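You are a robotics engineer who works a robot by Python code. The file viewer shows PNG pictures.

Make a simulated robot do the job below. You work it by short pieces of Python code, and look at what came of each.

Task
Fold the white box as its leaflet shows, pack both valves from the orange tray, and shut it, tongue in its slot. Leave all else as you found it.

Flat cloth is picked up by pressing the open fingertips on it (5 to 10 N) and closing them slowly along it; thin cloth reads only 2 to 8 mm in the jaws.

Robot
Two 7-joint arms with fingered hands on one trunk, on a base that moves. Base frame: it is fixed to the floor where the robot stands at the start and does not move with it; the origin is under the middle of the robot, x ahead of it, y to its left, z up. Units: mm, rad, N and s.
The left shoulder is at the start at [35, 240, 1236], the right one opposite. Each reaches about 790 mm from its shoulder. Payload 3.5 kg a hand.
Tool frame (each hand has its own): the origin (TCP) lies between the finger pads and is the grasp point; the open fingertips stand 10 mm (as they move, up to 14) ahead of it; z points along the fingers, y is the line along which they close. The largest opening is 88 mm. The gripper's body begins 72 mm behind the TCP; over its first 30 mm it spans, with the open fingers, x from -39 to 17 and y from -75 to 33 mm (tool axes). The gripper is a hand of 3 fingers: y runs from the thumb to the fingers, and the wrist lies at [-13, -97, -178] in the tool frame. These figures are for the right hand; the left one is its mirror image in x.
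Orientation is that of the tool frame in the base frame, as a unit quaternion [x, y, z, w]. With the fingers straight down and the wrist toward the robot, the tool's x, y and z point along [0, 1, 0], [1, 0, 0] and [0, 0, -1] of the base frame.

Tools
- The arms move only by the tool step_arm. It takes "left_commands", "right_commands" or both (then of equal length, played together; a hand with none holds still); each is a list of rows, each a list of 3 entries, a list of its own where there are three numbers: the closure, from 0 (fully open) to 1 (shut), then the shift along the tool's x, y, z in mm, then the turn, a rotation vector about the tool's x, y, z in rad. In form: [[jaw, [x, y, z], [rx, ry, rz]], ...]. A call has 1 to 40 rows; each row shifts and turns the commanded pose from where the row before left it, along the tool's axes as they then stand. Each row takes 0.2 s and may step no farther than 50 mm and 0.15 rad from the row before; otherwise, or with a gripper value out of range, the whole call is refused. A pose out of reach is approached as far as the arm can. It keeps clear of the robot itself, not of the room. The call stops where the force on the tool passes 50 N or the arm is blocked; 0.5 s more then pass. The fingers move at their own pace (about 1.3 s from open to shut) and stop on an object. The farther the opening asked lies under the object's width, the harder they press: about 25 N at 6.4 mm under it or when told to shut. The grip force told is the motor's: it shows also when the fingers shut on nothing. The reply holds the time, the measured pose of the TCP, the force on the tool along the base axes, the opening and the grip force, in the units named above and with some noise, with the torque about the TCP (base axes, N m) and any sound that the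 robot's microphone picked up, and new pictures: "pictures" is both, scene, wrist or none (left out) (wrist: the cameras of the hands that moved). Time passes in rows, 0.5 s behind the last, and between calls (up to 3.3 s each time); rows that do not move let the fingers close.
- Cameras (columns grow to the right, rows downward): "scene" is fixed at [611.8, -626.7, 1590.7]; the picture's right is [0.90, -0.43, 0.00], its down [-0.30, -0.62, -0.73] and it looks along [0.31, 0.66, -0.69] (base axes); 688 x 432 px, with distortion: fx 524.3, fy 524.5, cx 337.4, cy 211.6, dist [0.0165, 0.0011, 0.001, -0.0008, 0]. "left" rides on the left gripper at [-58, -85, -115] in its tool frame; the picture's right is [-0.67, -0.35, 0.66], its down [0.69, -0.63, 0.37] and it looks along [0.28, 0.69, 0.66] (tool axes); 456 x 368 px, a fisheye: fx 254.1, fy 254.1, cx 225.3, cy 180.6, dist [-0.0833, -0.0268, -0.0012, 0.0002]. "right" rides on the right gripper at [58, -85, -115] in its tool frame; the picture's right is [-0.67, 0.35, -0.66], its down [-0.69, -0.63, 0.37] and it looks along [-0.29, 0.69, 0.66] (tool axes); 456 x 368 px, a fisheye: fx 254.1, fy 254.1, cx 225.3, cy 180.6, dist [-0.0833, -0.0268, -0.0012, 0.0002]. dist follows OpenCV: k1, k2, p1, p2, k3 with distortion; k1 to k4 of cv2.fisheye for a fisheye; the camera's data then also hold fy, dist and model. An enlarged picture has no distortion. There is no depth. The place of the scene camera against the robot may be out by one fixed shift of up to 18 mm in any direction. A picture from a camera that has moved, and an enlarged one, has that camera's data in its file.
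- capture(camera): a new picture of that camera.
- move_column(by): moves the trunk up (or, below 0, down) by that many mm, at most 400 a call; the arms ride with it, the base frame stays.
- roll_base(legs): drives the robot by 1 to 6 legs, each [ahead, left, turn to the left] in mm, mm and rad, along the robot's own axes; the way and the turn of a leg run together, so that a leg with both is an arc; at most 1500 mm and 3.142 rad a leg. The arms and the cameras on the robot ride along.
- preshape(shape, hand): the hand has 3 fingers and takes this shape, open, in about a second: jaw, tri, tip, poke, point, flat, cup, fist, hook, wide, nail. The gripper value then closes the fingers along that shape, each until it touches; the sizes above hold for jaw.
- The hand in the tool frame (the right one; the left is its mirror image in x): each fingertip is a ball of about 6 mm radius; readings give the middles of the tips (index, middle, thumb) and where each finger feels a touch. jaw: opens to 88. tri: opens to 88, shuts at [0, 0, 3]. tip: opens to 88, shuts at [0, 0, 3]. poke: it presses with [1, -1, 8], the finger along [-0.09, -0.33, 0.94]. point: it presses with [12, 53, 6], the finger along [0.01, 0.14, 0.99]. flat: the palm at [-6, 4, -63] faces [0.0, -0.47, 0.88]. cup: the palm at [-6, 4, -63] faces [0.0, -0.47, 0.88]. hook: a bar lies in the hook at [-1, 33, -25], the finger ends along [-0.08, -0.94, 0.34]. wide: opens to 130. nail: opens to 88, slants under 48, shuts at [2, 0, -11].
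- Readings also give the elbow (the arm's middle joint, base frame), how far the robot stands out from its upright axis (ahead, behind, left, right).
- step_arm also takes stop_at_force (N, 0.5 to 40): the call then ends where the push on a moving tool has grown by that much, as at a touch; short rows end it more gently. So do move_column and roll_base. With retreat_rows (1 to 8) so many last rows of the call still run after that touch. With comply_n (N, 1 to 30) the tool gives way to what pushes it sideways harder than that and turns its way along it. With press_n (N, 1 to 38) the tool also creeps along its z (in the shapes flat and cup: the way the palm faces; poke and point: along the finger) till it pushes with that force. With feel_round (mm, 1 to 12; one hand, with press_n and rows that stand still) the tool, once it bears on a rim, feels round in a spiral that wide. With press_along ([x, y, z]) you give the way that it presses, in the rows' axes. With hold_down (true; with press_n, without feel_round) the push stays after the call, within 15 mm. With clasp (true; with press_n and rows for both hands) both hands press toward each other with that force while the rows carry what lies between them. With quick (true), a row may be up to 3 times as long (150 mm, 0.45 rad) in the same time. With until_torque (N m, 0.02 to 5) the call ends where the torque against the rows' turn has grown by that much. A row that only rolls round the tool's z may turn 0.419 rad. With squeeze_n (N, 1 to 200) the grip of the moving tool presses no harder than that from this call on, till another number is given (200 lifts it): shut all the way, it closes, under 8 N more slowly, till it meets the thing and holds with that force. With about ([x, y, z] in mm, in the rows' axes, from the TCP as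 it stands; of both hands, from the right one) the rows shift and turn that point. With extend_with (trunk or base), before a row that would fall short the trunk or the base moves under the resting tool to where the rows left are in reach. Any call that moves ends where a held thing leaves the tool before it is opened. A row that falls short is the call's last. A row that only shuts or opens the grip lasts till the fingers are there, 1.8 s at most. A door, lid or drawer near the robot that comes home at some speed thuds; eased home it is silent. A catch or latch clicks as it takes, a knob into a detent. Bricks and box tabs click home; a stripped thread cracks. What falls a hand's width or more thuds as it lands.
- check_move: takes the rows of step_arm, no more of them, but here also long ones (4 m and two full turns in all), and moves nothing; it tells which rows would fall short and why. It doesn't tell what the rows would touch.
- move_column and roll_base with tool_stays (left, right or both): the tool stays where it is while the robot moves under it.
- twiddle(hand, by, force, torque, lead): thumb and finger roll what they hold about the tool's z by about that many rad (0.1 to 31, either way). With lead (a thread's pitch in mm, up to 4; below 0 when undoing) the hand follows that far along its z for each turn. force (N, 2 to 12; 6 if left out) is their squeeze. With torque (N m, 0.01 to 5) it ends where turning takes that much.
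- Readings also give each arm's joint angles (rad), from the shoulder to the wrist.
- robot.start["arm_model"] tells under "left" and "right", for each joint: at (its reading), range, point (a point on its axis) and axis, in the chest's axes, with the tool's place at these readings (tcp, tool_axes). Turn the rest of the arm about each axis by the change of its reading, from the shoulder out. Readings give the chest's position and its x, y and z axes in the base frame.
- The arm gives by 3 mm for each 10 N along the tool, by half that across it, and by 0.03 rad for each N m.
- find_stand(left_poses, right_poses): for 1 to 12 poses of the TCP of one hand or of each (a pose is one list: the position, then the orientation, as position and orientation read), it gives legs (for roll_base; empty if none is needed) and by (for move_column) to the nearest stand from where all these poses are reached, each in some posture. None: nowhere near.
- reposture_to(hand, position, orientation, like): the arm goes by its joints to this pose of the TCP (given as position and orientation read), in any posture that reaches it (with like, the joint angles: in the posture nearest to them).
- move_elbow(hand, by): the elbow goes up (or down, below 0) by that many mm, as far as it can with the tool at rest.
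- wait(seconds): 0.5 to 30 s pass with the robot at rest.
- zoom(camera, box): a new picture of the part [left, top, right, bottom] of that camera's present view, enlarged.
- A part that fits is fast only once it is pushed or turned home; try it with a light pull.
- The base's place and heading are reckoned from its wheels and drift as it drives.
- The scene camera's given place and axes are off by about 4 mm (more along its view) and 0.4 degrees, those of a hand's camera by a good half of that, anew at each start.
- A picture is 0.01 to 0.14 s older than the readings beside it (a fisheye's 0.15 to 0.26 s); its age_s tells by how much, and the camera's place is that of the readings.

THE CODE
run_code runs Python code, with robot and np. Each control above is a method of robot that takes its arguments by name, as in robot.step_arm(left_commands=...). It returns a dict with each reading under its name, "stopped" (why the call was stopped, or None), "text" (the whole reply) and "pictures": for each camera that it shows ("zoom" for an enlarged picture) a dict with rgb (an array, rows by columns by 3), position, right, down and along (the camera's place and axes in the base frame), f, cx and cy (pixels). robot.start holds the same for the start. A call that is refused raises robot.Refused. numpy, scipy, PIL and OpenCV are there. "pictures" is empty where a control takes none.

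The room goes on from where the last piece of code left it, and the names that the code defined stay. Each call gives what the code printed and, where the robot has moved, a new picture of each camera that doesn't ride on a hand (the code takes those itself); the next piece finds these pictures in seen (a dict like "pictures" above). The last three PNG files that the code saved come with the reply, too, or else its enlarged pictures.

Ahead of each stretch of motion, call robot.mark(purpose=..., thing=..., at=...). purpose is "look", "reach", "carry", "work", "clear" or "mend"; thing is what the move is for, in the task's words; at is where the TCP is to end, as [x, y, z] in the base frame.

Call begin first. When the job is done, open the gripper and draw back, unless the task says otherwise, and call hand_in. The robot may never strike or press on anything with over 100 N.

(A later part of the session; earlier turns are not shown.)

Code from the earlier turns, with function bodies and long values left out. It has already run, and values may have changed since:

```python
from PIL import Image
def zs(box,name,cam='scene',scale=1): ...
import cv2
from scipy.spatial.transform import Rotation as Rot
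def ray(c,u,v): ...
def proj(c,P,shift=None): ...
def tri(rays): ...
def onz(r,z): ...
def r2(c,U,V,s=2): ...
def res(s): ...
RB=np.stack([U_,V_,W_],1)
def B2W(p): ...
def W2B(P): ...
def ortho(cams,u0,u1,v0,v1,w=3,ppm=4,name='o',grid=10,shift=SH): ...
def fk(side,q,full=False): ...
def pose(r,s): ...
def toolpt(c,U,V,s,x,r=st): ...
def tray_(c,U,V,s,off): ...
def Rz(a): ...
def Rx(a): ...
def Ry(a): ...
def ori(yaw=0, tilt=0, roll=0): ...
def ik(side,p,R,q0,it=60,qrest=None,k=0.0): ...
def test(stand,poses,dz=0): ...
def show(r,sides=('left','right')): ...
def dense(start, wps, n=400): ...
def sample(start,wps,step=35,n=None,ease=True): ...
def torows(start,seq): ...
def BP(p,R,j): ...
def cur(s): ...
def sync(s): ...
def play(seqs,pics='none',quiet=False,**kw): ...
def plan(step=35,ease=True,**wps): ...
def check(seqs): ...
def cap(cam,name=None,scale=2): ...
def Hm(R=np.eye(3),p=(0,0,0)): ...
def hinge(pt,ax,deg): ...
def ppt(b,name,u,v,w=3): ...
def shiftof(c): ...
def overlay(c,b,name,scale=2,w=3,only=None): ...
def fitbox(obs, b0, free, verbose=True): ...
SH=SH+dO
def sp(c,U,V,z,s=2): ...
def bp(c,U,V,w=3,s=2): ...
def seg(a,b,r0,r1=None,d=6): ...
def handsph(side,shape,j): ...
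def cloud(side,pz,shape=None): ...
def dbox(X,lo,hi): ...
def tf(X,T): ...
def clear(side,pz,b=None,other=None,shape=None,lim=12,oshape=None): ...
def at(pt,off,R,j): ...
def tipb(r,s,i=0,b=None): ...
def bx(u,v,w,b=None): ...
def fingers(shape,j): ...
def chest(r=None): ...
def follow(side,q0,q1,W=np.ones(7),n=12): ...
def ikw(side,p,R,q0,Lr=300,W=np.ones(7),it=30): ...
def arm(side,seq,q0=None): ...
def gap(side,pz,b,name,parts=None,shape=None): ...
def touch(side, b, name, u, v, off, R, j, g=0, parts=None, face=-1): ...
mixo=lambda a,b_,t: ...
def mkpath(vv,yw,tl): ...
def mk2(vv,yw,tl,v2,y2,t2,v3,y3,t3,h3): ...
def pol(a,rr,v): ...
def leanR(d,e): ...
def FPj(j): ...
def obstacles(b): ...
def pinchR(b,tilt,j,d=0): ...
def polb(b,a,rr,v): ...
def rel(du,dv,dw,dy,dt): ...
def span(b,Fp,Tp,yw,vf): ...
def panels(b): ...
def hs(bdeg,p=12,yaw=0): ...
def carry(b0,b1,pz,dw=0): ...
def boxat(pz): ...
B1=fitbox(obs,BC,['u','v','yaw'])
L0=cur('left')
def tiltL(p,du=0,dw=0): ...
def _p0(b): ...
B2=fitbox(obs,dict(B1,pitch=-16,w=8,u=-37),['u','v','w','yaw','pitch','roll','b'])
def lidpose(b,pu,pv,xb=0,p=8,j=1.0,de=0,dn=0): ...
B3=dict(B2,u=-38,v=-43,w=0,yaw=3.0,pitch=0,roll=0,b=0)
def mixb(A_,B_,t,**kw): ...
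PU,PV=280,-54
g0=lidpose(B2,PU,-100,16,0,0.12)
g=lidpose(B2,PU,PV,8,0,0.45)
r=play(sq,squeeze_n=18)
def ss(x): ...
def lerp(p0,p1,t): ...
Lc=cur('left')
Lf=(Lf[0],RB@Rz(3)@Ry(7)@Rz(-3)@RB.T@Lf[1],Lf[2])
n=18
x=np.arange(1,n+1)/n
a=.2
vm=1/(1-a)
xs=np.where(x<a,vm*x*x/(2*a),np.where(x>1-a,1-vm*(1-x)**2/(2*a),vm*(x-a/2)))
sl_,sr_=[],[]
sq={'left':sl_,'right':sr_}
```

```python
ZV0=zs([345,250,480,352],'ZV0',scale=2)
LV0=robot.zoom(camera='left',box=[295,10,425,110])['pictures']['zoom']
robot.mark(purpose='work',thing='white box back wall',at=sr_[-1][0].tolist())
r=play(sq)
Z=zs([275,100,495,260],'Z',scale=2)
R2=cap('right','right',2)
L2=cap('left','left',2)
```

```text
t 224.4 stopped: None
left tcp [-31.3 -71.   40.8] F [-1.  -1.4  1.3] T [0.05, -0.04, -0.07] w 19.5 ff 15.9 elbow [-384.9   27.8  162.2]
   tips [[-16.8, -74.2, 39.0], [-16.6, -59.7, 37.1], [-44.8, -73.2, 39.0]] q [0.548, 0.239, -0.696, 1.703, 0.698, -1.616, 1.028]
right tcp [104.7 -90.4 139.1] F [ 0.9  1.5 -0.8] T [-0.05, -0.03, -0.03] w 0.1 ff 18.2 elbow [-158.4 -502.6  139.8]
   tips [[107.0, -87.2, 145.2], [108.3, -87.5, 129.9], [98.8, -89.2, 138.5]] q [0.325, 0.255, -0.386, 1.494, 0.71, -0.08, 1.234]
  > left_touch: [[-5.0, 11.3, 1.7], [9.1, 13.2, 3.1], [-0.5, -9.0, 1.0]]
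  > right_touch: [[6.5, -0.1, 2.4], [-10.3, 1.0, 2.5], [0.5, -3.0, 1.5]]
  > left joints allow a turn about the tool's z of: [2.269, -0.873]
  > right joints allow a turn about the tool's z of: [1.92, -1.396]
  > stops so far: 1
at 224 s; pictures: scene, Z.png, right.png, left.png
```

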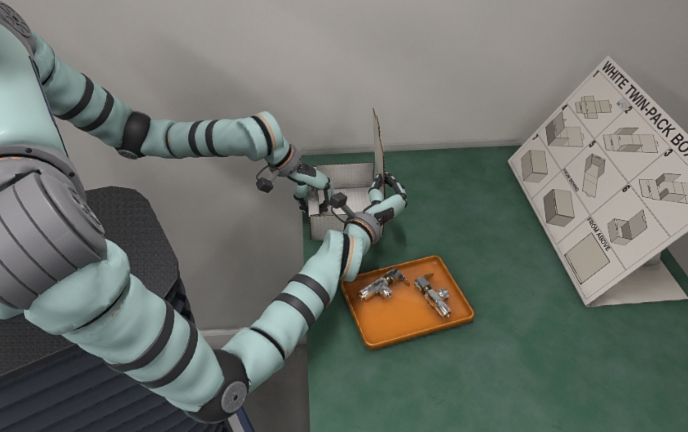

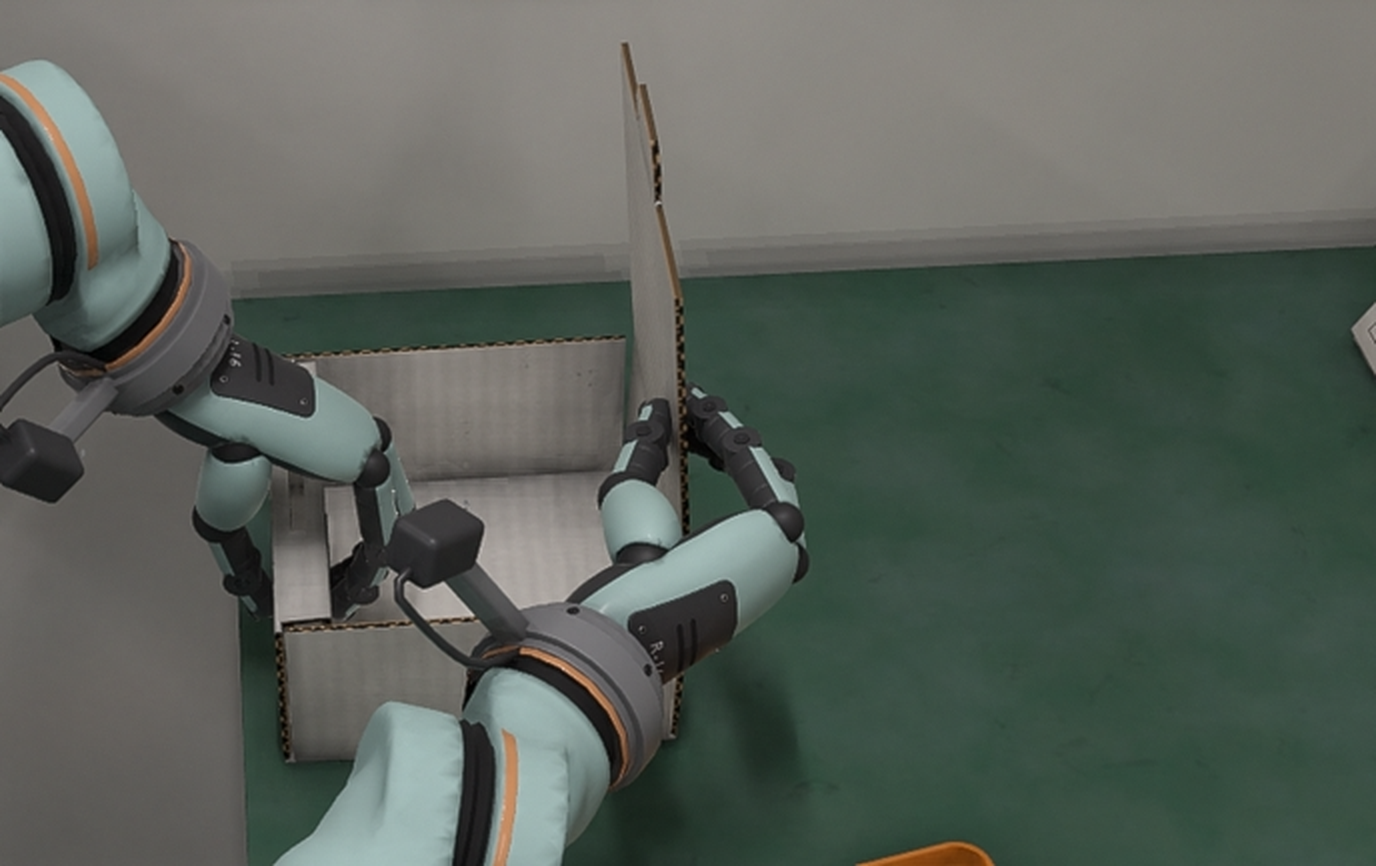

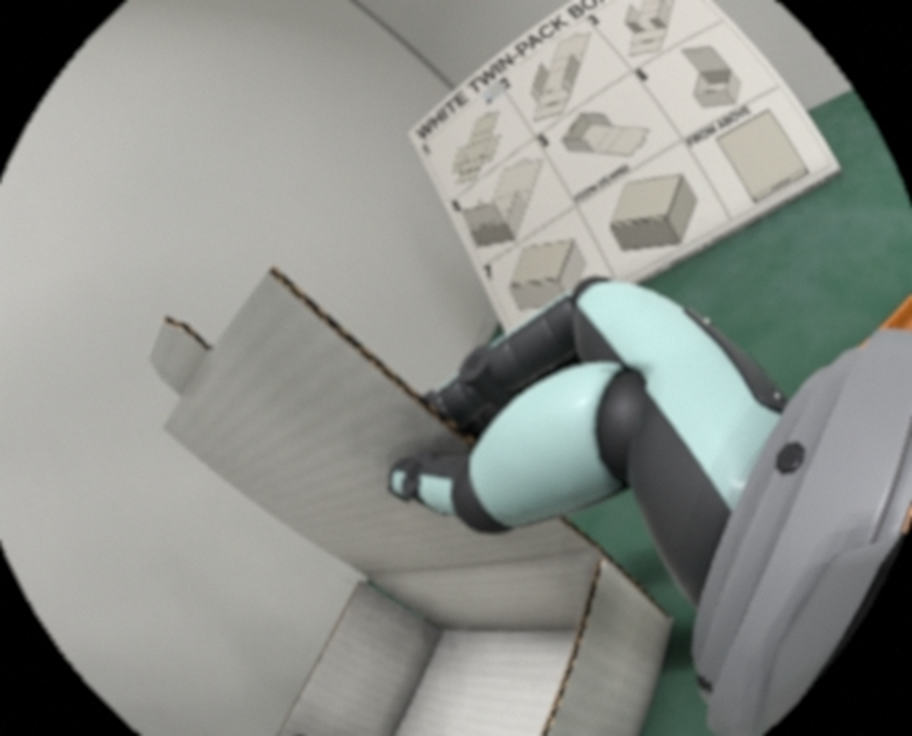

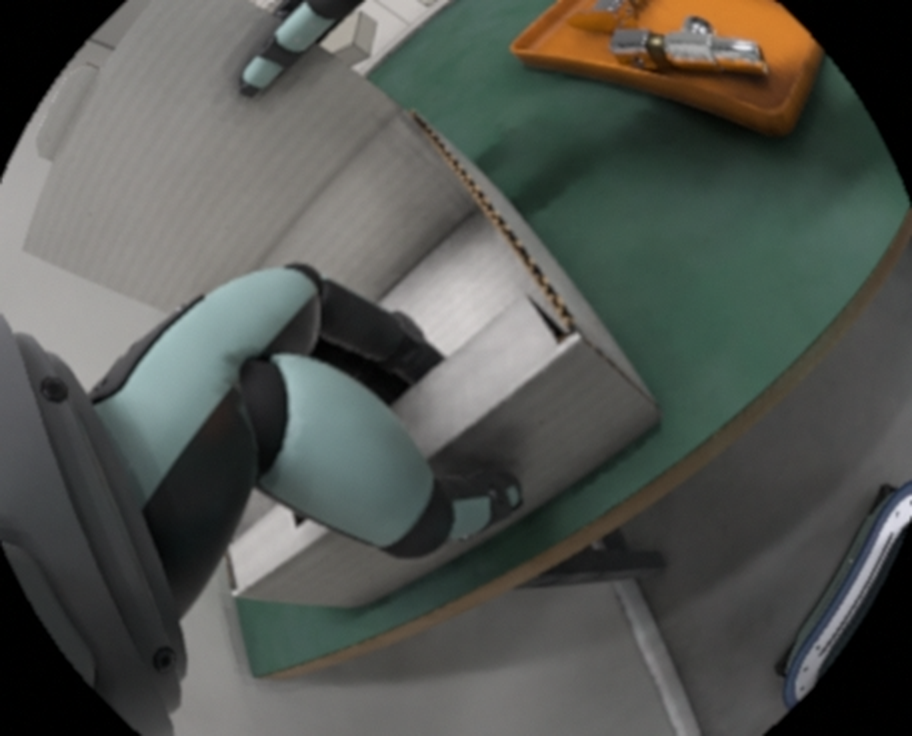

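```python
obs=[(Z,2,622,43,'l',347.2,76.3,3),(Z,2,675,298,'l',347.2,-76.3,3),(Z,2,625,338,'sL',139.7,144.8,3),(Z,2,283,624,'sR',0,-144.8,3),(Z,2,290,762,'sR',0,-76.5,0),(Z,2,674,739,'b',141.5,-76.3,0),
(R2,2,271,271,'l',347.2,-76.3,3),(R2,2,164,427,'l',347.2,76.3,3),(R2,2,361,582,'sL',139.7,144.8,3),(R2,2,601,561,'sR',139.7,-144.8,3)]
B4=fitbox(obs,dict(B3,b=89),['u','v','yaw','b','l'])
overlay(Z,B4,'ov')
ZV=zs([345,252,460,324],'ZV',scale=2)
LV=zs([290,0,400,60],'LV',cam='left',scale=2)
```

```text
{'u': -40.38, 'v': -42.01, 'yaw': 2.29, 'f': 90, 't': 90, 'i': 90, 'sL': 89, 'sR': 89, 'eL': 90, 'eR': 90, 'pitch': 0, 'w': 0, 'roll': 0, 'b': 91.31, 'l': 1.07} res [1.7 1.2 2.2 0.8 1.4 2.4 1.2 1.4 4.2 2.1]
at 224 s; pictures: ov.png, ZV.png, LV.png
```

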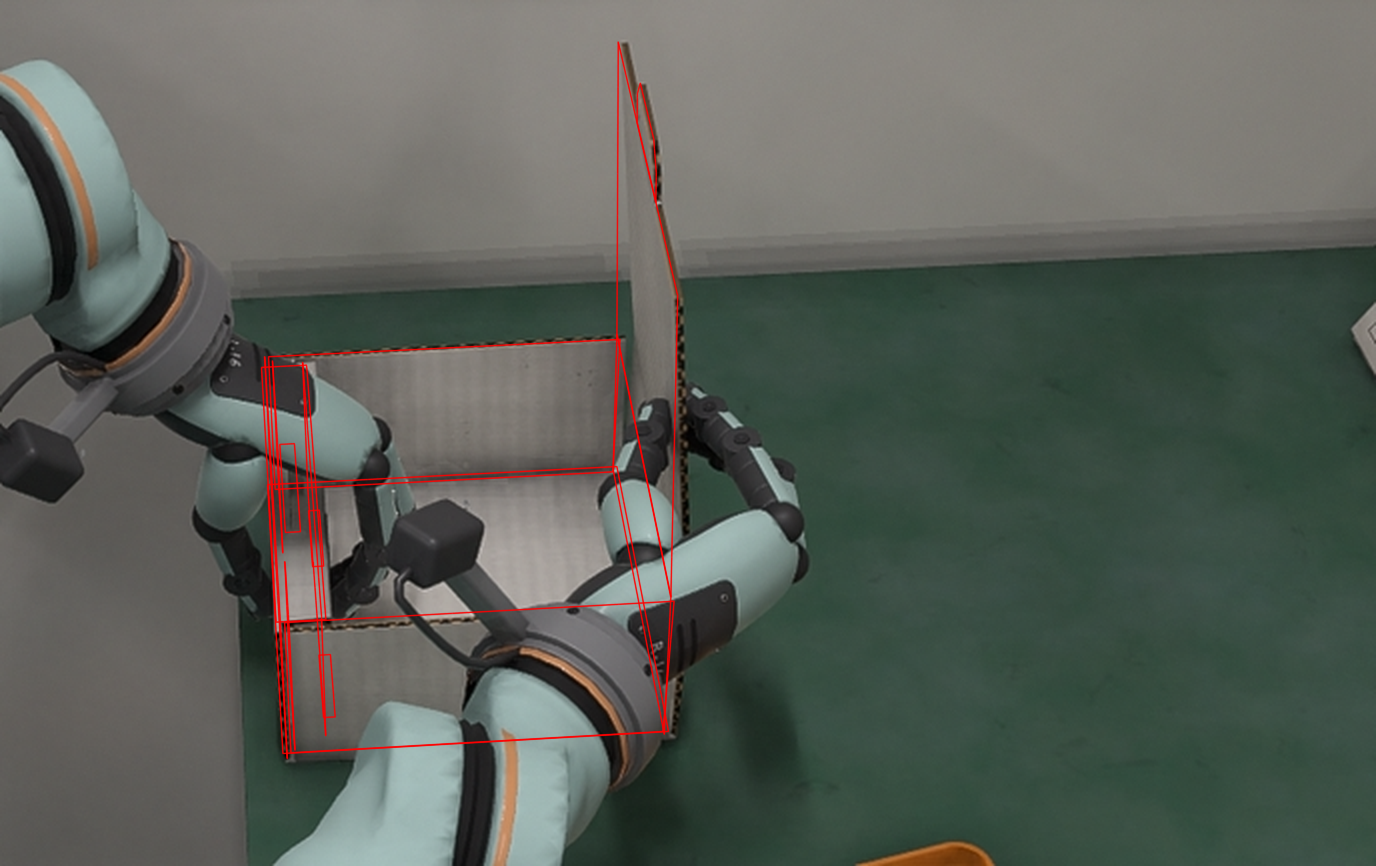

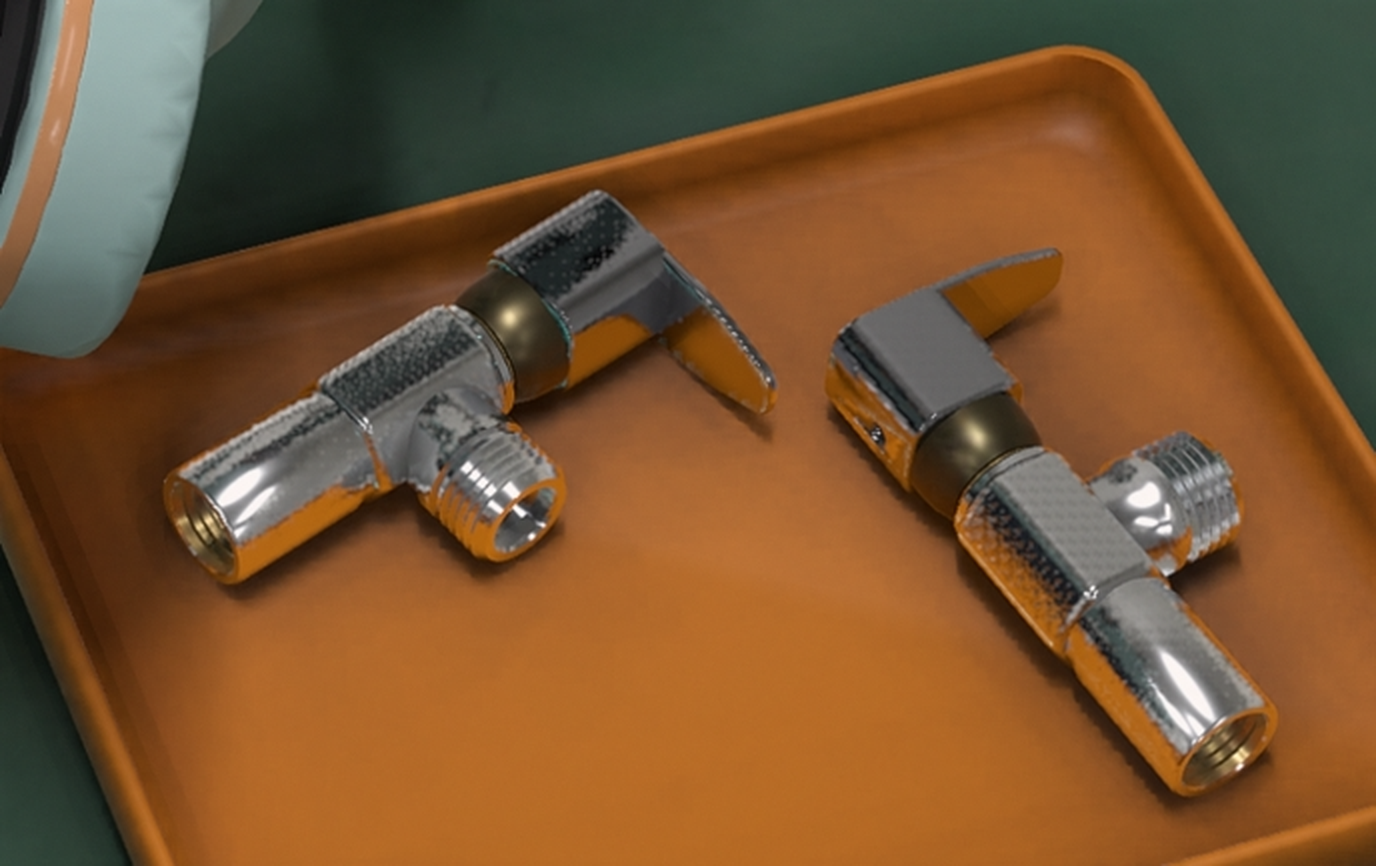

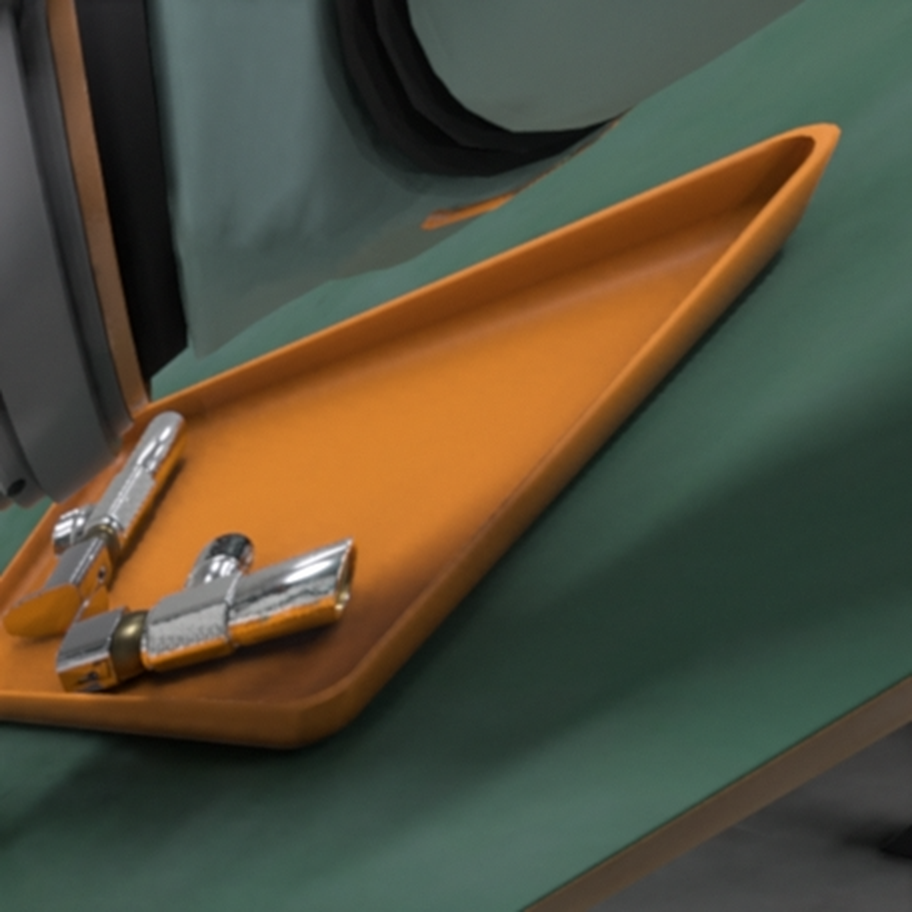

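```python
B4=fitbox(obs[:6],dict(B3,b=89),['u','v','yaw','b','l'])
def rs(c,U,V,s=2):
    o,d=r2(c,U,V,s)
    return (o+SH if shiftof(c) is not None else o),d
for nm,a_,b_ in (('v1 end',(200,530),(344,578)),('v1 body top corner inlet side',(330,392),(232,600)),):
    P,e=tri([rs(ZV,*a_),rs(LV,*b_)]); print(nm,W2B(P),e)
H=14
pts={'v1 end':(200,530,H),'v1 outlet':(527,518,H),'v1 lever tip':(768,395,H),'v1 top handle far':(598,193,25),'v1 top handle far2':(660,252,25),'v1 handle near':(497,257,25),'v1 handle near2':(552,312,25),'v1 body a':(325,382,25),'v1 body b':(440,308,25),'v1 body c':(482,345,25),'v1 body d':(368,422,25),
'v2 end':(1227,752,H),'v2 outlet':(1212,485,H),'v2 lever tip':(1060,265,H),'v2 h1':(853,320,25),'v2 h2':(937,288,25),'v2 h3':(1012,385,25),'v2 h4':(925,420,25),'v2 b1':(995,472,25),'v2 b2':(1050,450,25),'v2 b3':(1150,565,25),'v2 b4':(1095,592,25)}
VP={}
for k,(U,V,w) in pts.items(): VP[k]=bp(ZV,U,V,w); print(k,VP[k].round(1))
print('inlet dia',np.linalg.norm(bp(ZV,1176,775,H)-bp(ZV,1277,722,H)))
for k,(U,V) in {'tray c1':(1095,48),'rim a':(300,232),'rim b':(900,82)}.items(): print(k,bp(ZV,U,V,17))
```

```text
{'u': -39.49, 'v': -42.65, 'yaw': 1.69, 'f': 90, 't': 90, 'i': 90, 'sL': 89, 'sR': 89, 'eL': 90, 'eR': 90, 'pitch': 0, 'w': 0, 'roll': 0, 'b': 92.04, 'l': 0.24} res [0.6 0.5 1.6 0.5 1.  0.9]
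v1 end [  52.9 -273.1   13.9] [0.7164156498476193, 0.7164156498478174]
v1 body top corner inlet side [  72.9 -254.6   21.4] [0.3015023323484246, 0.301502332348487]
v1 end [  52.3 -273.7   14. ]
v1 outlet [ 101.4 -273.4   14. ]
v1 lever tip [ 140.7 -251.5   14. ]
v1 top handle far [ 117.6 -219.7   25. ]
v1 top handle far2 [ 125.7 -231.9   25. ]
v1 handle near [ 100.6 -231.9   25. ]
v1 handle near2 [ 107.8 -243.    25. ]
v1 body a [  72.1 -255.2   25. ]
v1 body b [  90.9 -241.6   25. ]
v1 body c [  96.5 -249.    25. ]
v1 body d [  77.9 -263.    25. ]
v2 end [ 198.1 -319.5   14. ]
v2 outlet [ 205.1 -271.3   14. ]
v2 lever tip [ 189.6 -227.8   14. ]
v2 h1 [ 153.4 -246.4   25. ]
v2 h2 [ 167.1 -240.6   25. ]
v2 h3 [ 175.4 -259.8   25. ]
v2 h4 [ 161.3 -265.9   25. ]
v2 b1 [ 170.2 -276.1   25. ]
v2 b2 [ 179.  -272.3   25. ]
v2 b3 [ 190. -294.   25.]
v2 b4 [ 181.1 -298.5   25. ]
inlet dia 18.54783235513608
tray c1 [ 202.2 -185.8   17. ]
rim a [  71.8 -219.    17. ]
rim b [ 169.9 -191.7   17. ]
at 224 s; pictures: none, as the robot has not moved
```

```python
def vT(V): return Hm(Rz(V['a']),(V['u'],V['v'],V.get('w',13.2)))
def vpt(V,s,t=0,h=0): return (vT(V)@np.array([s,t,h,1.]))[:3]
VBOX={'inlet':((0,-9.2,-9.2),(25,9.2,9.2)),'body':((25,-9.7,-9.7),(49,9.7,9.7)),'outlet':((31,-28.5,-9),(49,0,9)),'neck':((49,-9,-9),(60,9,9)),'handle':((60,-10.4,-10.4),(83,10.4,10.4)),'lever':((81,-33.5,-7),(83.5,0,7))}
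def vlines():
    a=np.linspace(0,2*np.pi,25); c,s=np.cos(a),np.sin(a); L=[]
    for x,r_ in((0,9.2),(25,9.2),(54,9)): L.append(np.c_[np.full(25,x),r_*c,r_*s])
    L.append(np.c_[40+9*c,np.full(25,-28.5),9*s])
    for k in('body','handle'):
        lo,hi=VBOX[k]; h=hi[2]; q=h-4
        L.append(np.array([[lo[0],-q,h],[hi[0],-q,h],[hi[0],q,h],[lo[0],q,h],[lo[0],-q,h]]))
    L.append(np.array([[83,-10,7],[83,-33.5,4],[83,-33.5,-4],[83,-10,-7]]))
    return L
def vover(c,Vs,name,scale=2,sh=True):
    im=np.array(Image.fromarray(c['rgb']).resize((int(c['rgb'].shape[1]*scale),int(c['rgb'].shape[0]*scale)),Image.LANCZOS))
    for V in Vs:
        for Ln in vlines():
            P=B2W((np.c_[Ln,np.ones(len(Ln))]@vT(V).T)[:,:3]); uv=(proj(c,P,shiftof(c))+.5)*scale-.5
            cv2.polylines(im,[np.round(uv*16).astype(np.int32)],False,(0,80,255),1,cv2.LINE_AA,4)
    Image.fromarray(im).save(name+'.png')
def vclear(pz,V,lim=6):
    C=cloud('right',pz); out=[]
    for k,(lo,hi) in VBOX.items():
        for n_,X in C.items():
            d=dbox(tf(X,vT(V)),lo,hi).min()
            if d<lim: out.append((d,f'{n_}-{k}'))
    return ' '.join(f'{n}:{d:.0f}' for d,n in sorted(out))
V1=dict(u=52.7,v=-272.9,a=35.8); V2=dict(u=198.4,v=-318.7,a=116.3)
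vover(ZV,[V1,V2],'vo'); vover(LV,[V1,V2],'vo2'); vover(LV0,[V1,V2],'vo3')
for j in (0.5,0.6,0.78): print(j,[np.round(F,0).tolist() for F in fingers('jaw',j)])
```

```text
0.5 [[[10.0, 24.0, -65.0], [8.0, 28.0, -28.0], [6.0, 27.0, -8.0], [5.0, 26.0, 2.0]], [[-8.0, 27.0, -66.0], [-9.0, 41.0, -29.0], [-9.0, 34.0, -7.0], [-9.0, 26.0, 3.0]], [[8.0, -24.0, -80.0], [5.0, -34.0, -40.0], [2.0, -30.0, -12.0], [0.0, -26.0, 2.0]]]
0.6 [[[10.0, 24.0, -65.0], [8.0, 26.0, -28.0], [6.0, 24.0, -8.0], [5.0, 21.0, 3.0]], [[-8.0, 27.0, -66.0], [-9.0, 39.0, -28.0], [-9.0, 29.0, -7.0], [-9.0, 22.0, 3.0]], [[8.0, -24.0, -80.0], [5.0, -33.0, -40.0], [2.0, -27.0, -11.0], [0.0, -22.0, 2.0]]]
0.78 [[[10.0, 24.0, -65.0], [8.0, 24.0, -27.0], [6.0, 18.0, -7.0], [5.0, 13.0, 3.0]], [[-8.0, 27.0, -66.0], [-9.0, 35.0, -27.0], [-9.0, 22.0, -7.0], [-9.0, 13.0, 3.0]], [[8.0, -24.0, -80.0], [5.0, -32.0, -40.0], [2.0, -22.0, -11.0], [0.0, -13.0, 2.0]]]
at 224 s; pictures: vo.png, vo2.png, vo3.png
```

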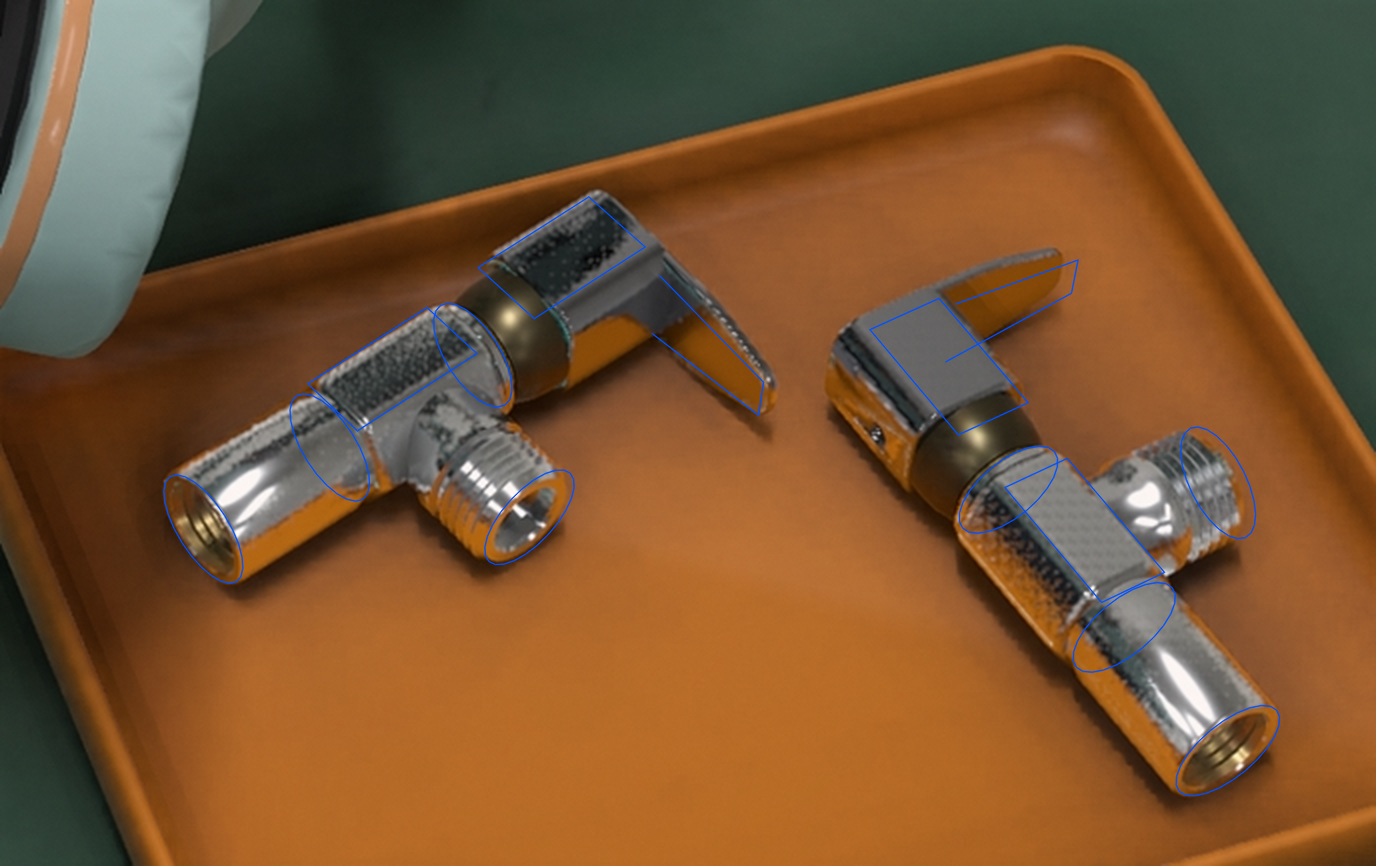

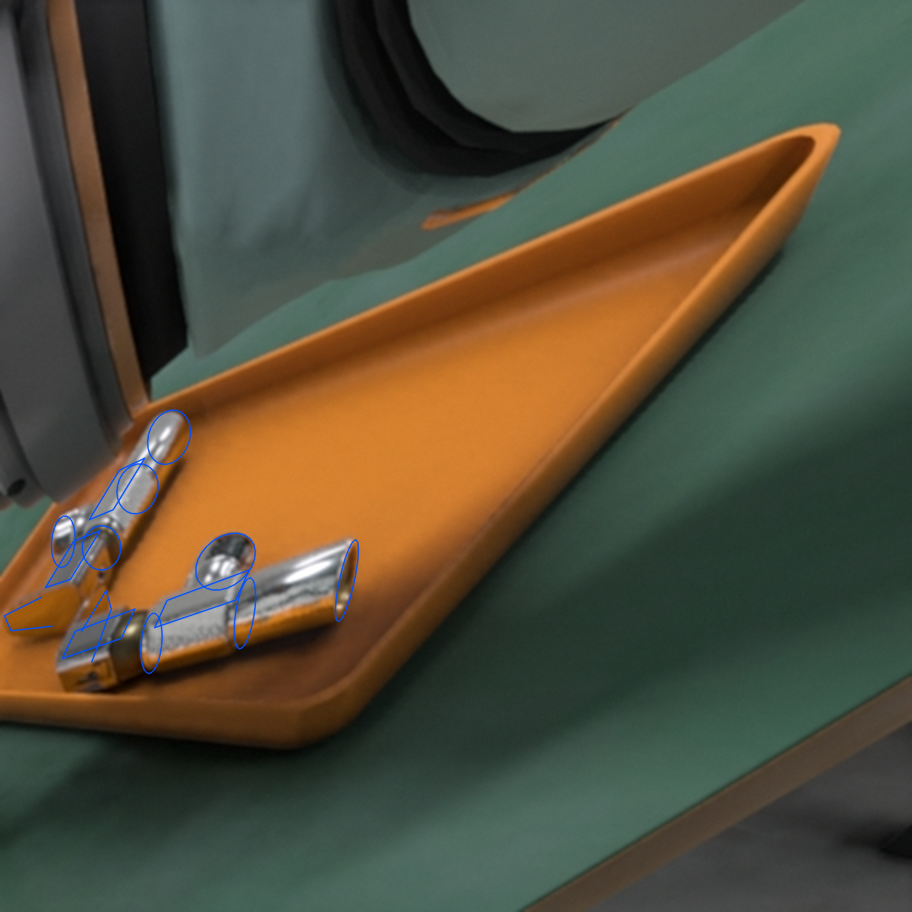

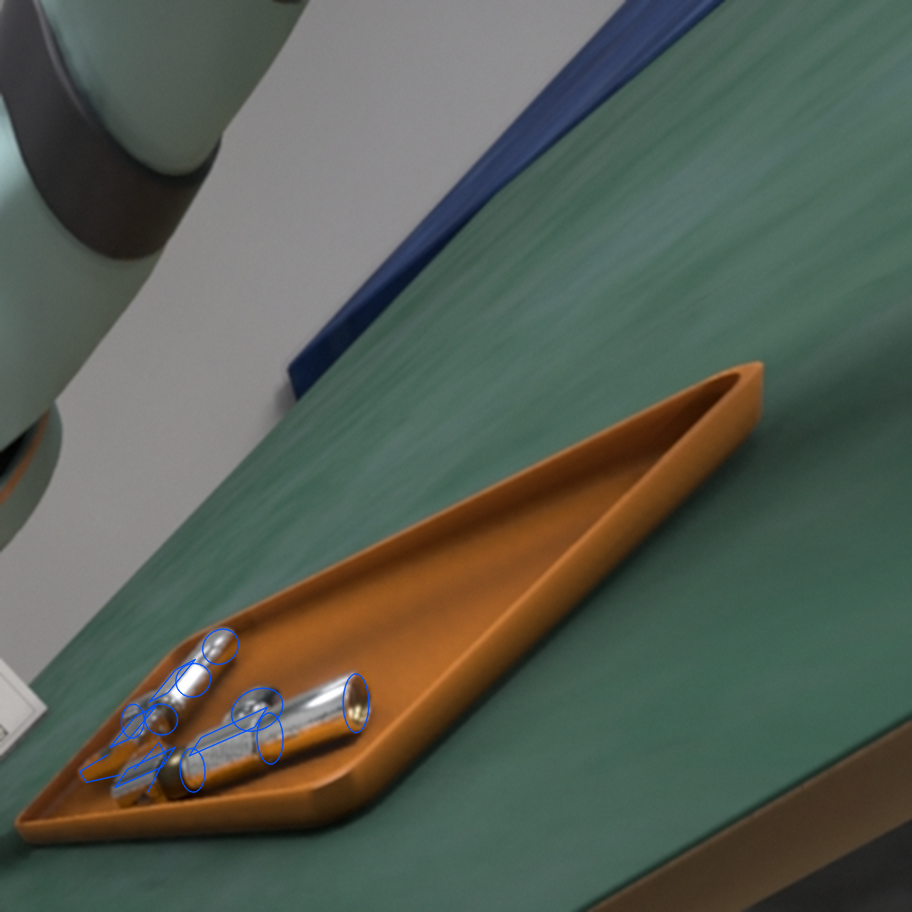

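```python
VBOX={'inlet':((0,-9.2,-9.2),(27,9.2,9.2)),'body':((27,-9.7,-9.7),(52,9.7,9.7)),'outlet':((31,-27.5,-9),(49,0,9)),'neck':((52,-9,-9),(62,9,9)),'handle':((62,-10.4,-10.4),(86,10.4,10.4)),'lever':((84,-33,-7),(86,0,7))}
V1=dict(u=52.7,v=-272.9,a=35.3); V2=dict(u=198.3,v=-318.8,a=117.0)
def gA(V,j,dh=0):  # thumb on the outlet's end, fingers on the back of the body
    return at(vpt(V,39,-8.9,0.3+dh),(0,0,2.5),ori(V['a']+90),j)
def gB(V,j,dh=0):  # fingers between outlet and lever, thumb on the back
    return at(vpt(V,67.5,0,0.3+dh),(0,0,2.5),ori(V['a']-90),j)
jA,jB=0.44,0.62
print('A',vclear(gA(V1,jA),V1,8),'|',vclear(gA(V1,jA),V2,15)); print('B',vclear(gB(V2,jB),V2,8),'|',vclear(gB(V2,jB),V1,15))
# tray's inner wall near valve 1, from two views
ZT=zs([375,260,410,282],'ZT',scale=2)
from scipy.optimize import differential_evolution
BX=dict(B4,b=50,l=0)
OB={k:o for k,o in obstacles(BX).items() if k in('sL','sR','i','t','f','b','l')}
def vpts(V): 
    P=[]
    for lo,hi in VBOX.values():
        P+=[(x,y,0) for x in np.linspace(lo[0],hi[0],3) for y in np.linspace(lo[1],hi[1],4)]
    return np.c_[(np.c_[np.array(P),np.ones(len(P))]@vT(V).T)[:,:3],np.zeros(len(P))]
def dV(X,V): Y=tf(X,vT(V)); return min(dbox(Y,lo,hi).min() for lo,hi in VBOX.values())
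def dB(X): return min(dbox(tf(X,T),lo,hi).min() for T,lo,hi in OB.values())
def inbox(cu,cv,a):
    c=ppt(BX,'base',cu,cv,3); a=a+BX['yaw']; o=c-Rz(a)@np.array([43,0,0]); return dict(u=o[0],v=o[1],a=a,w=13.4)
def hc(pz): return np.concatenate(list(cloud('right',pz).values()))
def score(x,order):
    A=inbox(*x[:3]);Bv=inbox(*x[3:]); HA=hc(gA(A,jA));HB=hc(gB(Bv,jB))
    return [dB(HA),dB(HB),dB(vpts(A)),dB(vpts(Bv)),dV(vpts(A),Bv),dV(HB,A) if order==12 else dV(HA,Bv)]
import time
for order in (12,21):
    t0=time.time()
    so=differential_evolution(lambda x:-min(score(x,order)),[(50,110),(-50,55),(-70,30),(50,110),(-50,55),(110,200)],popsize=6,maxiter=25,seed=1,polish=False)
    print(order,so.x.round(0),np.round(score(so.x,order),1),time.time()-t0)
```

```text
A index-body:4 thumb-outlet:4 middle-body:5 index-inlet:6 middle-neck:6 | 
B middle-outlet:3 index-lever:4 index-handle:4 thumb-handle:4 middle-handle:5 middle-neck:6 thumb-neck:7 middle-body:7 | thumb-lever:11
12 [ 68. -20. -22.  99.  14. 139.] [ 8.7 12.7  8.6  8.1 12.1  9.7] 10.894452333450317
21 [ 92.  32. -39.  76. -31. 165.] [12.5  9.9  9.2 15.   8.4  8.1] 8.65030026435852
at 224 s; pictures: ZT.png
```

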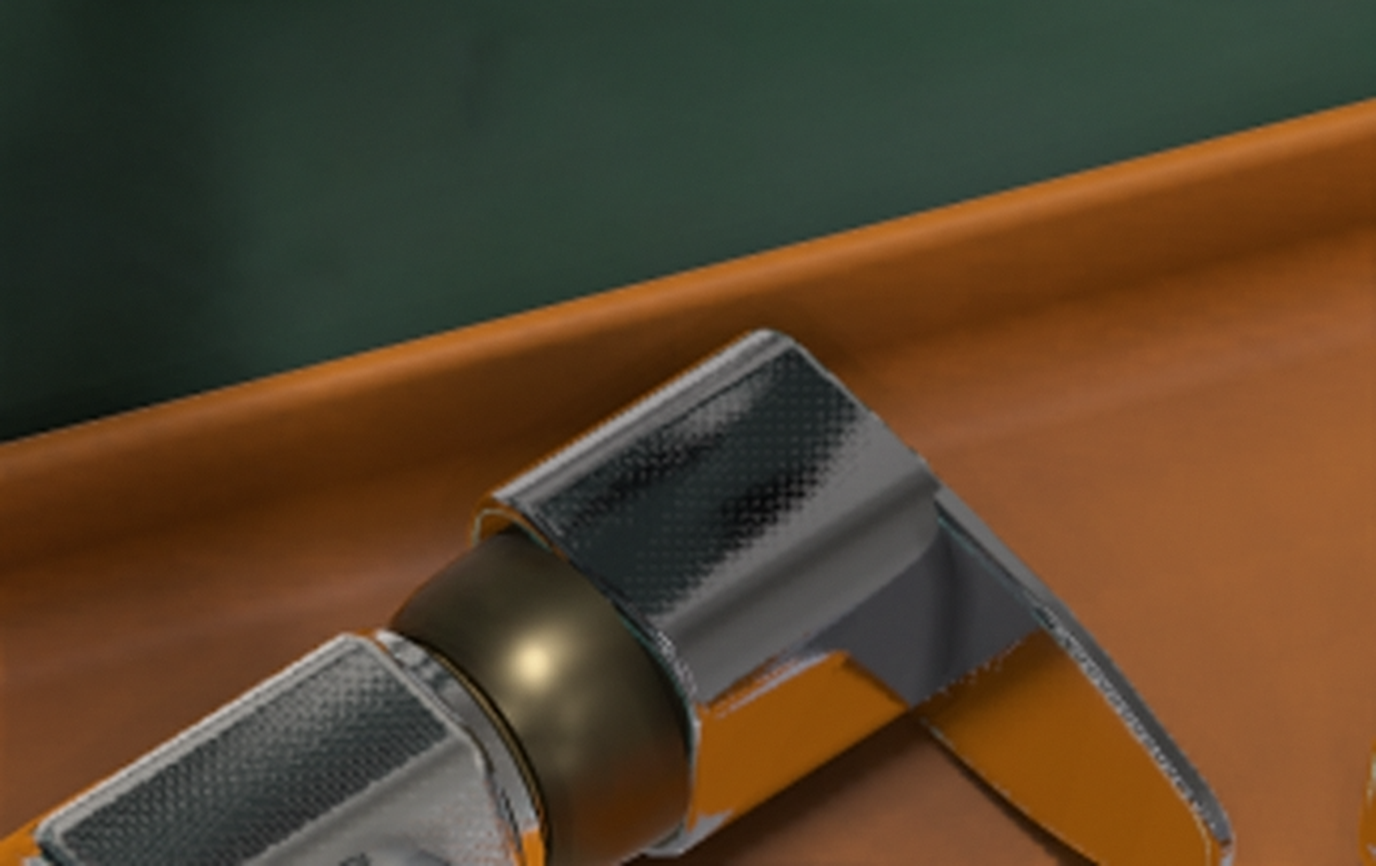

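```python
ra,rb=bp(ZT,100,450,17),bp(ZT,1300,152,17); dirr=(rb-ra)[:2]/np.linalg.norm((rb-ra)[:2]); nr=np.array([dirr[1],-dirr[0]])
C=cloud('right',gA(V1,jA))
print(ra,rb,{k:round(float(((C[k][C[k][:,2]<22][:,:2]-ra[:2])@nr-C[k][C[k][:,2]<22][:,3]).min()),1) for k in('index','middle')})
OB90={k:o for k,o in obstacles(dict(B4,b=90,l=0)).items() if k in('sL','sR','i','b')}
def dB90(X): return min(dbox(tf(X,T),lo,hi).min() for T,lo,hi in OB90.values())
def score(x,order):
    A=inbox(*x[:3]);Bv=inbox(*x[3:]); HA=hc(gA(A,jA));HB=hc(gB(Bv,jB))
    return [dB(HA),dB(HB),dB90(vpts(A)),dB90(vpts(Bv)),dV(vpts(A),Bv)+2,dV(HB,A) if order==12 else dV(HA,Bv)]
for order,bd in ((12,[(50,110),(-45,55),(-50,30),(50,110),(-50,55),(125,200)]),(21,[(60,100),(0,55),(-50,20),(50,100),(-50,0),(140,200)])):
    so=differential_evolution(lambda x:-min(score(x,order)),bd,popsize=8,maxiter=55,seed=2,polish=False,tol=1e-3)
    print(order,so.x.round(0),np.round(score(so.x,order),1))
```

```text
[  78.5 -220.3   17. ] [ 153.2 -199.7   17. ] {'index': 7.6, 'middle': -1.2}
12 [ 68. -20. -22.  94.  13. 136.] [ 8.8 13.5  8.6  8.7  8.5  8.5]
21 [ 89.  33. -36.  76. -31. 165.] [10.5 10.5  9.8 15.8 11.   9.8]
at 224 s; pictures: none, as the robot has not moved
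```

```python
PA,PB=(89,33,-36),(76,-31,165)
VA,VB=inbox(*PA),inbox(*PB)
Bq=dict(B3,u=-39,v=-42.5,yaw=2.6)
w1=lidpose(dict(Bq,b=80),PU,-57,0,0,0.7)
w2=lidpose(dict(Bq,b=68),PU,-100,0,0,0.45)
preB=gB(V2,jB,42)
w2=(w2[0],lerp(w2,preB,0.15)[1],w2[2])
w3=lerp(w2,preB,0.6); w3=(w3[0]+[0,0,14],w3[1],0.55)
Ll=cur('left'); pl=W2B(Ll[0])
l1=(Ll[0]+[0,0,2],Ll[1],0.55); l2=(B2W(pl+[-1,2,48]),Ll[1],0.5)
Lw=BP((-115,-15,135),ori(7,8),0.5)
l3=lerp(l2,Lw,0.35); l3=(l3[0]+[0,0,12],l3[1],0.5)
sr=sample(cur('right'),[w1,w2,w3,preB],n=19)
sl=[Ll]*6+[lerp(Ll,l1,.5),l1]+sample(l1,[l2,l3,Lw],n=11)
sq={'left':sl,'right':sr}
print([W2B(q[0]).round(0).tolist()+[round(float(q[2]),2)] for q in sr])
arm('left',sl); qq,_,_=arm('right',sr); check(sq)
print([clear('left',q,dict(BX,b=55),other=o) for q,o in zip(sl,sr)][7:])
print([clear('right',q,dict(BX,b=50)) for q in sr])
st=sr[-1]
for nm,wp in (('gB',[gB(V2,jB)]),('upB',[gB(V2,jB,85),gB(VB,jB,85)]),('putB',[gB(VB,jB)]),('toA',[gB(VB,jB,80),gA(V1,jA,80),gA(V1,jA)]),('overA',[gA(V1,jA,85),gA(VA,jA,85)]),('putA',[gA(VA,jA)])):
    s_=sample(st,wp,step=30); print(nm,clear('right',s_[-1],BX,other=Lw)); qq,_,_=arm('right',s_,qq); st=s_[-1]
```

```text
[[109.0, -91.0, 138.0, 0.97], [116.0, -91.0, 138.0, 0.89], [126.0, -93.0, 138.0, 0.74], [140.0, -105.0, 136.0, 0.62], [155.0, -129.0, 132.0, 0.5], [162.0, -144.0, 128.0, 0.46], [165.0, -156.0, 124.0, 0.47], [166.0, -167.0, 120.0, 0.49], [166.0, -177.0, 117.0, 0.5], [165.0, -186.0, 113.0, 0.52], [164.0, -195.0, 108.0, 0.53], [164.0, -205.0, 103.0, 0.54], [165.0, -216.0, 97.0, 0.56], [165.0, -226.0, 89.0, 0.57], [166.0, -237.0, 80.0, 0.59], [167.0, -246.0, 71.0, 0.6], [167.0, -253.0, 64.0, 0.61], [168.0, -257.0, 59.0, 0.62], [168.0, -259.0, 58.0, 0.62]]
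left elbow max v 74 min w 159 end [-471.1   73.9  159.3] wrist max v -17 end [-236.2  -17.1  297.5] err 0 q [0.35, 0.48, -0.5, 2.25, 0.84, -1.76, 1.01]
right elbow max v -494 min w 138 end [ -38.2 -572.5  239.7] wrist max v -273 end [  87.1 -313.9  235.9] err 0 q [0.62, 0.77, -0.67, 1.63, 0.87, -1.35, 1.2]
every row is in reach
left fingertips at the last pose, as now bent (base frame): [[863.0, 177.0, 954.0], [869.0, 190.0, 953.0], [838.0, 189.0, 950.0]]
right fingertips at the last pose, as now bent (base frame): [[1018.0, -143.0, 875.0], [1020.0, -157.0, 875.0], [1009.0, -149.0, 876.0]]
['thumb-f:5 thumb-eR:8 middle-i:9 thumb-t:9 index-i:10', 'thumb-f:5 thumb-eR:8 middle-i:9 thumb-t:9 index-i:10', 'thumb-f:6 thumb-t:8 thumb-eR:9 middle-i:9 index-i:11', 'thumb-f:11 thumb-t:11 middle-i:11 middle-t:12', '', '', '', '', '', '', '', '']
['', '', '', '', '', '', '', '', '', '', '', '', '', '', '', '', '', '', '']
gB middle-tray:-11 index-tray:-11 thumb-tray:-10 middle-table:7 index-table:7 thumb-table:8
right elbow max v -566 min w 226 end [ -47.6 -565.8  225.5] wrist max v -314 end [  87.  -313.9  193.9] err 0 q [0.6, 0.72, -0.71, 1.53, 0.77, -1.23, 1.16]
upB 
right elbow max v -447 min w 227 end [ -24.5 -447.4  250. ] wrist max v -163 end [   3.5 -162.9  279.1] err 0 q [0.91, 0.46, -0.88, 1.58, 1.16, -1.3, 0.6]
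putB middle-base:4 index-base:5 thumb-base:5 middle-table:7 index-table:8 thumb-table:8 thumb-sR:10 thumb-i:11 thumb-t:12
right elbow max v -444 min w 219 end [ -50.4 -444.1  218.5] wrist max v -163 end [   3.5 -162.9  194.1] err 0 q [0.81, 0.38, -0.93, 1.39, 1.02, -1.07, 0.44]
toA middle-tray:-11 index-tray:-10 thumb-tray:-10 middle-table:7 index-table:8 thumb-table:8
right elbow max v -445 min w 220 end [ -24.8 -545.9  249.1] wrist max v -163 end [ 155.9 -329.3  193.9] err 0 q [0.72, 0.73, -0.73, 1.24, 2.06, -1.49, -0.94]
overA cam-o.index:25
right elbow max v -385 min w 251 end [ -34.6 -384.7  266. ] wrist max v -99 end [ -4.  -99.3 279.1] err 0 q [1.03, 0.29, -0.93, 1.33, 0.96, -1.34, 1.01]
putA middle-base:4 index-base:5 thumb-base:5 middle-table:7 index-table:8 thumb-table:8 middle-sL:10 index-sL:11 cam-o.index:19
right elbow max v -378 min w 240 end [ -57.7 -377.8  240.1] wrist max v -99 end [ -4.  -99.3 194.1] err 0 q [0.96, 0.21, -1.01, 1.11, 0.8, -1.08, 0.91]
at 224 s; pictures: scene
```

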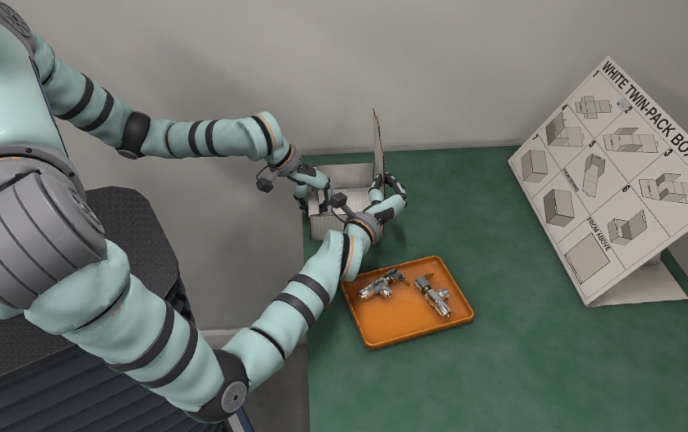

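```python
for P_,yw,tl in (((-135,-25,105),7,20),((-135,-30,110),0,25),((-130,-40,115),0,25),((-140,-20,100),-10,25),((-135,-10,110),-10,35),((-150,-30,100),7,30)):
    Lw=BP(P_,ori(yw,tl),0.5); l3=lerp(l2,Lw,0.35); l3=(l3[0]+[0,0,14],l3[1],0.5)
    s_=sample(l1,[l2,l3,Lw],n=11); print(P_,yw,tl,[clear('right',gA(VA,jA,h),None,other=Lw,lim=0) for h in (0,40,85)],clear('left',Lw,BX,lim=60))
    q_,_,_=arm('left',s_)
    arm('left',sample(Lw,[BP((0,-40,235),ori(2,10),.5),BP((85,-45,225),ori(2,5),.5)]),q_)
```

```text
(-135, -25, 105) 7 20 ['cam-o.index:32', 'cam-o.middle:42', ''] 
left elbow max v 75 min w 153 end [-541.9   75.4  159. ] wrist max v -31 end [-287.2  -30.9  238.9] err 0 q [0.15, 0.6, -0.63, 2.31, 0.4, -1.29, 0.97]
left elbow max v 85 min w 159 end [-272.5   48.4  270. ] wrist max v -31 end [-27.3 -36.3 393.6] err 0 q [1.03, 0.22, -0.52, 1.46, 1.0, -1.7, 0.91]
(-135, -30, 110) 0 25 ['cam-o.index:29', 'cam-o.middle:36', ''] 
left elbow max v 84 min w 156 end [-559.4   83.6  167. ] wrist max v -17 end [-297.9  -17.3  230.2] err 0 q [0.12, 0.66, -0.61, 2.3, 0.39, -1.05, 0.81]
left elbow max v 101 min w 167 end [-272.8   55.9  276.1] wrist max v -18 end [-27.3 -36.3 393.6] err 0 q [1.05, 0.25, -0.56, 1.46, 1.03, -1.67, 0.93]
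(-130, -40, 115) 0 25 ['cam-o.middle:21', 'cam-o.middle:25', 'cam-o.middle:52'] 
left elbow max v 81 min w 155 end [-549.3   80.6  163.3] wrist max v -27 end [-292.9  -27.3  235.2] err 0 q [0.14, 0.63, -0.63, 2.31, 0.38, -1.1, 0.84]
left elbow max v 97 min w 164 end [-272.8   54.5  275. ] wrist max v -27 end [-27.3 -36.3 393.6] err 0 q [1.05, 0.25, -0.56, 1.46, 1.02, -1.68, 0.92]
(-140, -20, 100) -10 25 ['cam-o.middle:37', 'cam-o.middle:46', ''] 
left elbow max v 104 min w 160 end [-571.   103.6  184.6] wrist max v 21 end [-298.2   20.7  220.2] err 0 q [0.11, 0.75, -0.55, 2.24, 0.64, -0.83, 0.49]
left elbow max v 117 min w 183 end [-273.1   62.6  282.2] wrist max v 18 end [-27.3 -36.3 393.6] err 0 q [1.07, 0.28, -0.6, 1.46, 1.05, -1.65, 0.95]
(-135, -10, 110) -10 35 ['cam-o.index:39', 'cam-o.middle:49', ''] 
left elbow max v 106 min w 161 end [-589.3  106.1  192.1] wrist max v 34 end [-311.3   33.9  200.1] err 0 q [0.06, 0.8, -0.55, 2.2, 0.47, -0.51, 0.46]
left elbow max v 122 min w 188 end [-273.2   66.   285.6] wrist max v 30 end [-27.3 -36.3 393.6] err 0 q [1.08, 0.29, -0.62, 1.47, 1.06, -1.63, 0.96]
(-150, -30, 100) 7 30 ['cam-o.index:47', 'cam-o.middle:56', ''] cam-column:41 flange-column:48
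left elbow max v 70 min w 151 end [-586.8   66.9  162.7] wrist max v -38 end [-323.   -38.5  205.5] err 0 q [0.02, 0.65, -0.68, 2.32, 0.03, -0.98, 1.01]
left elbow max v 94 min w 163 end [-272.8   54.1  274.6] wrist max v -32 end [-27.3 -36.3 393.6] err 0 q [1.05, 0.24, -0.55, 1.46, 1.02, -1.68, 0.92]
at 224 s; pictures: none, as the robot has not moved
```

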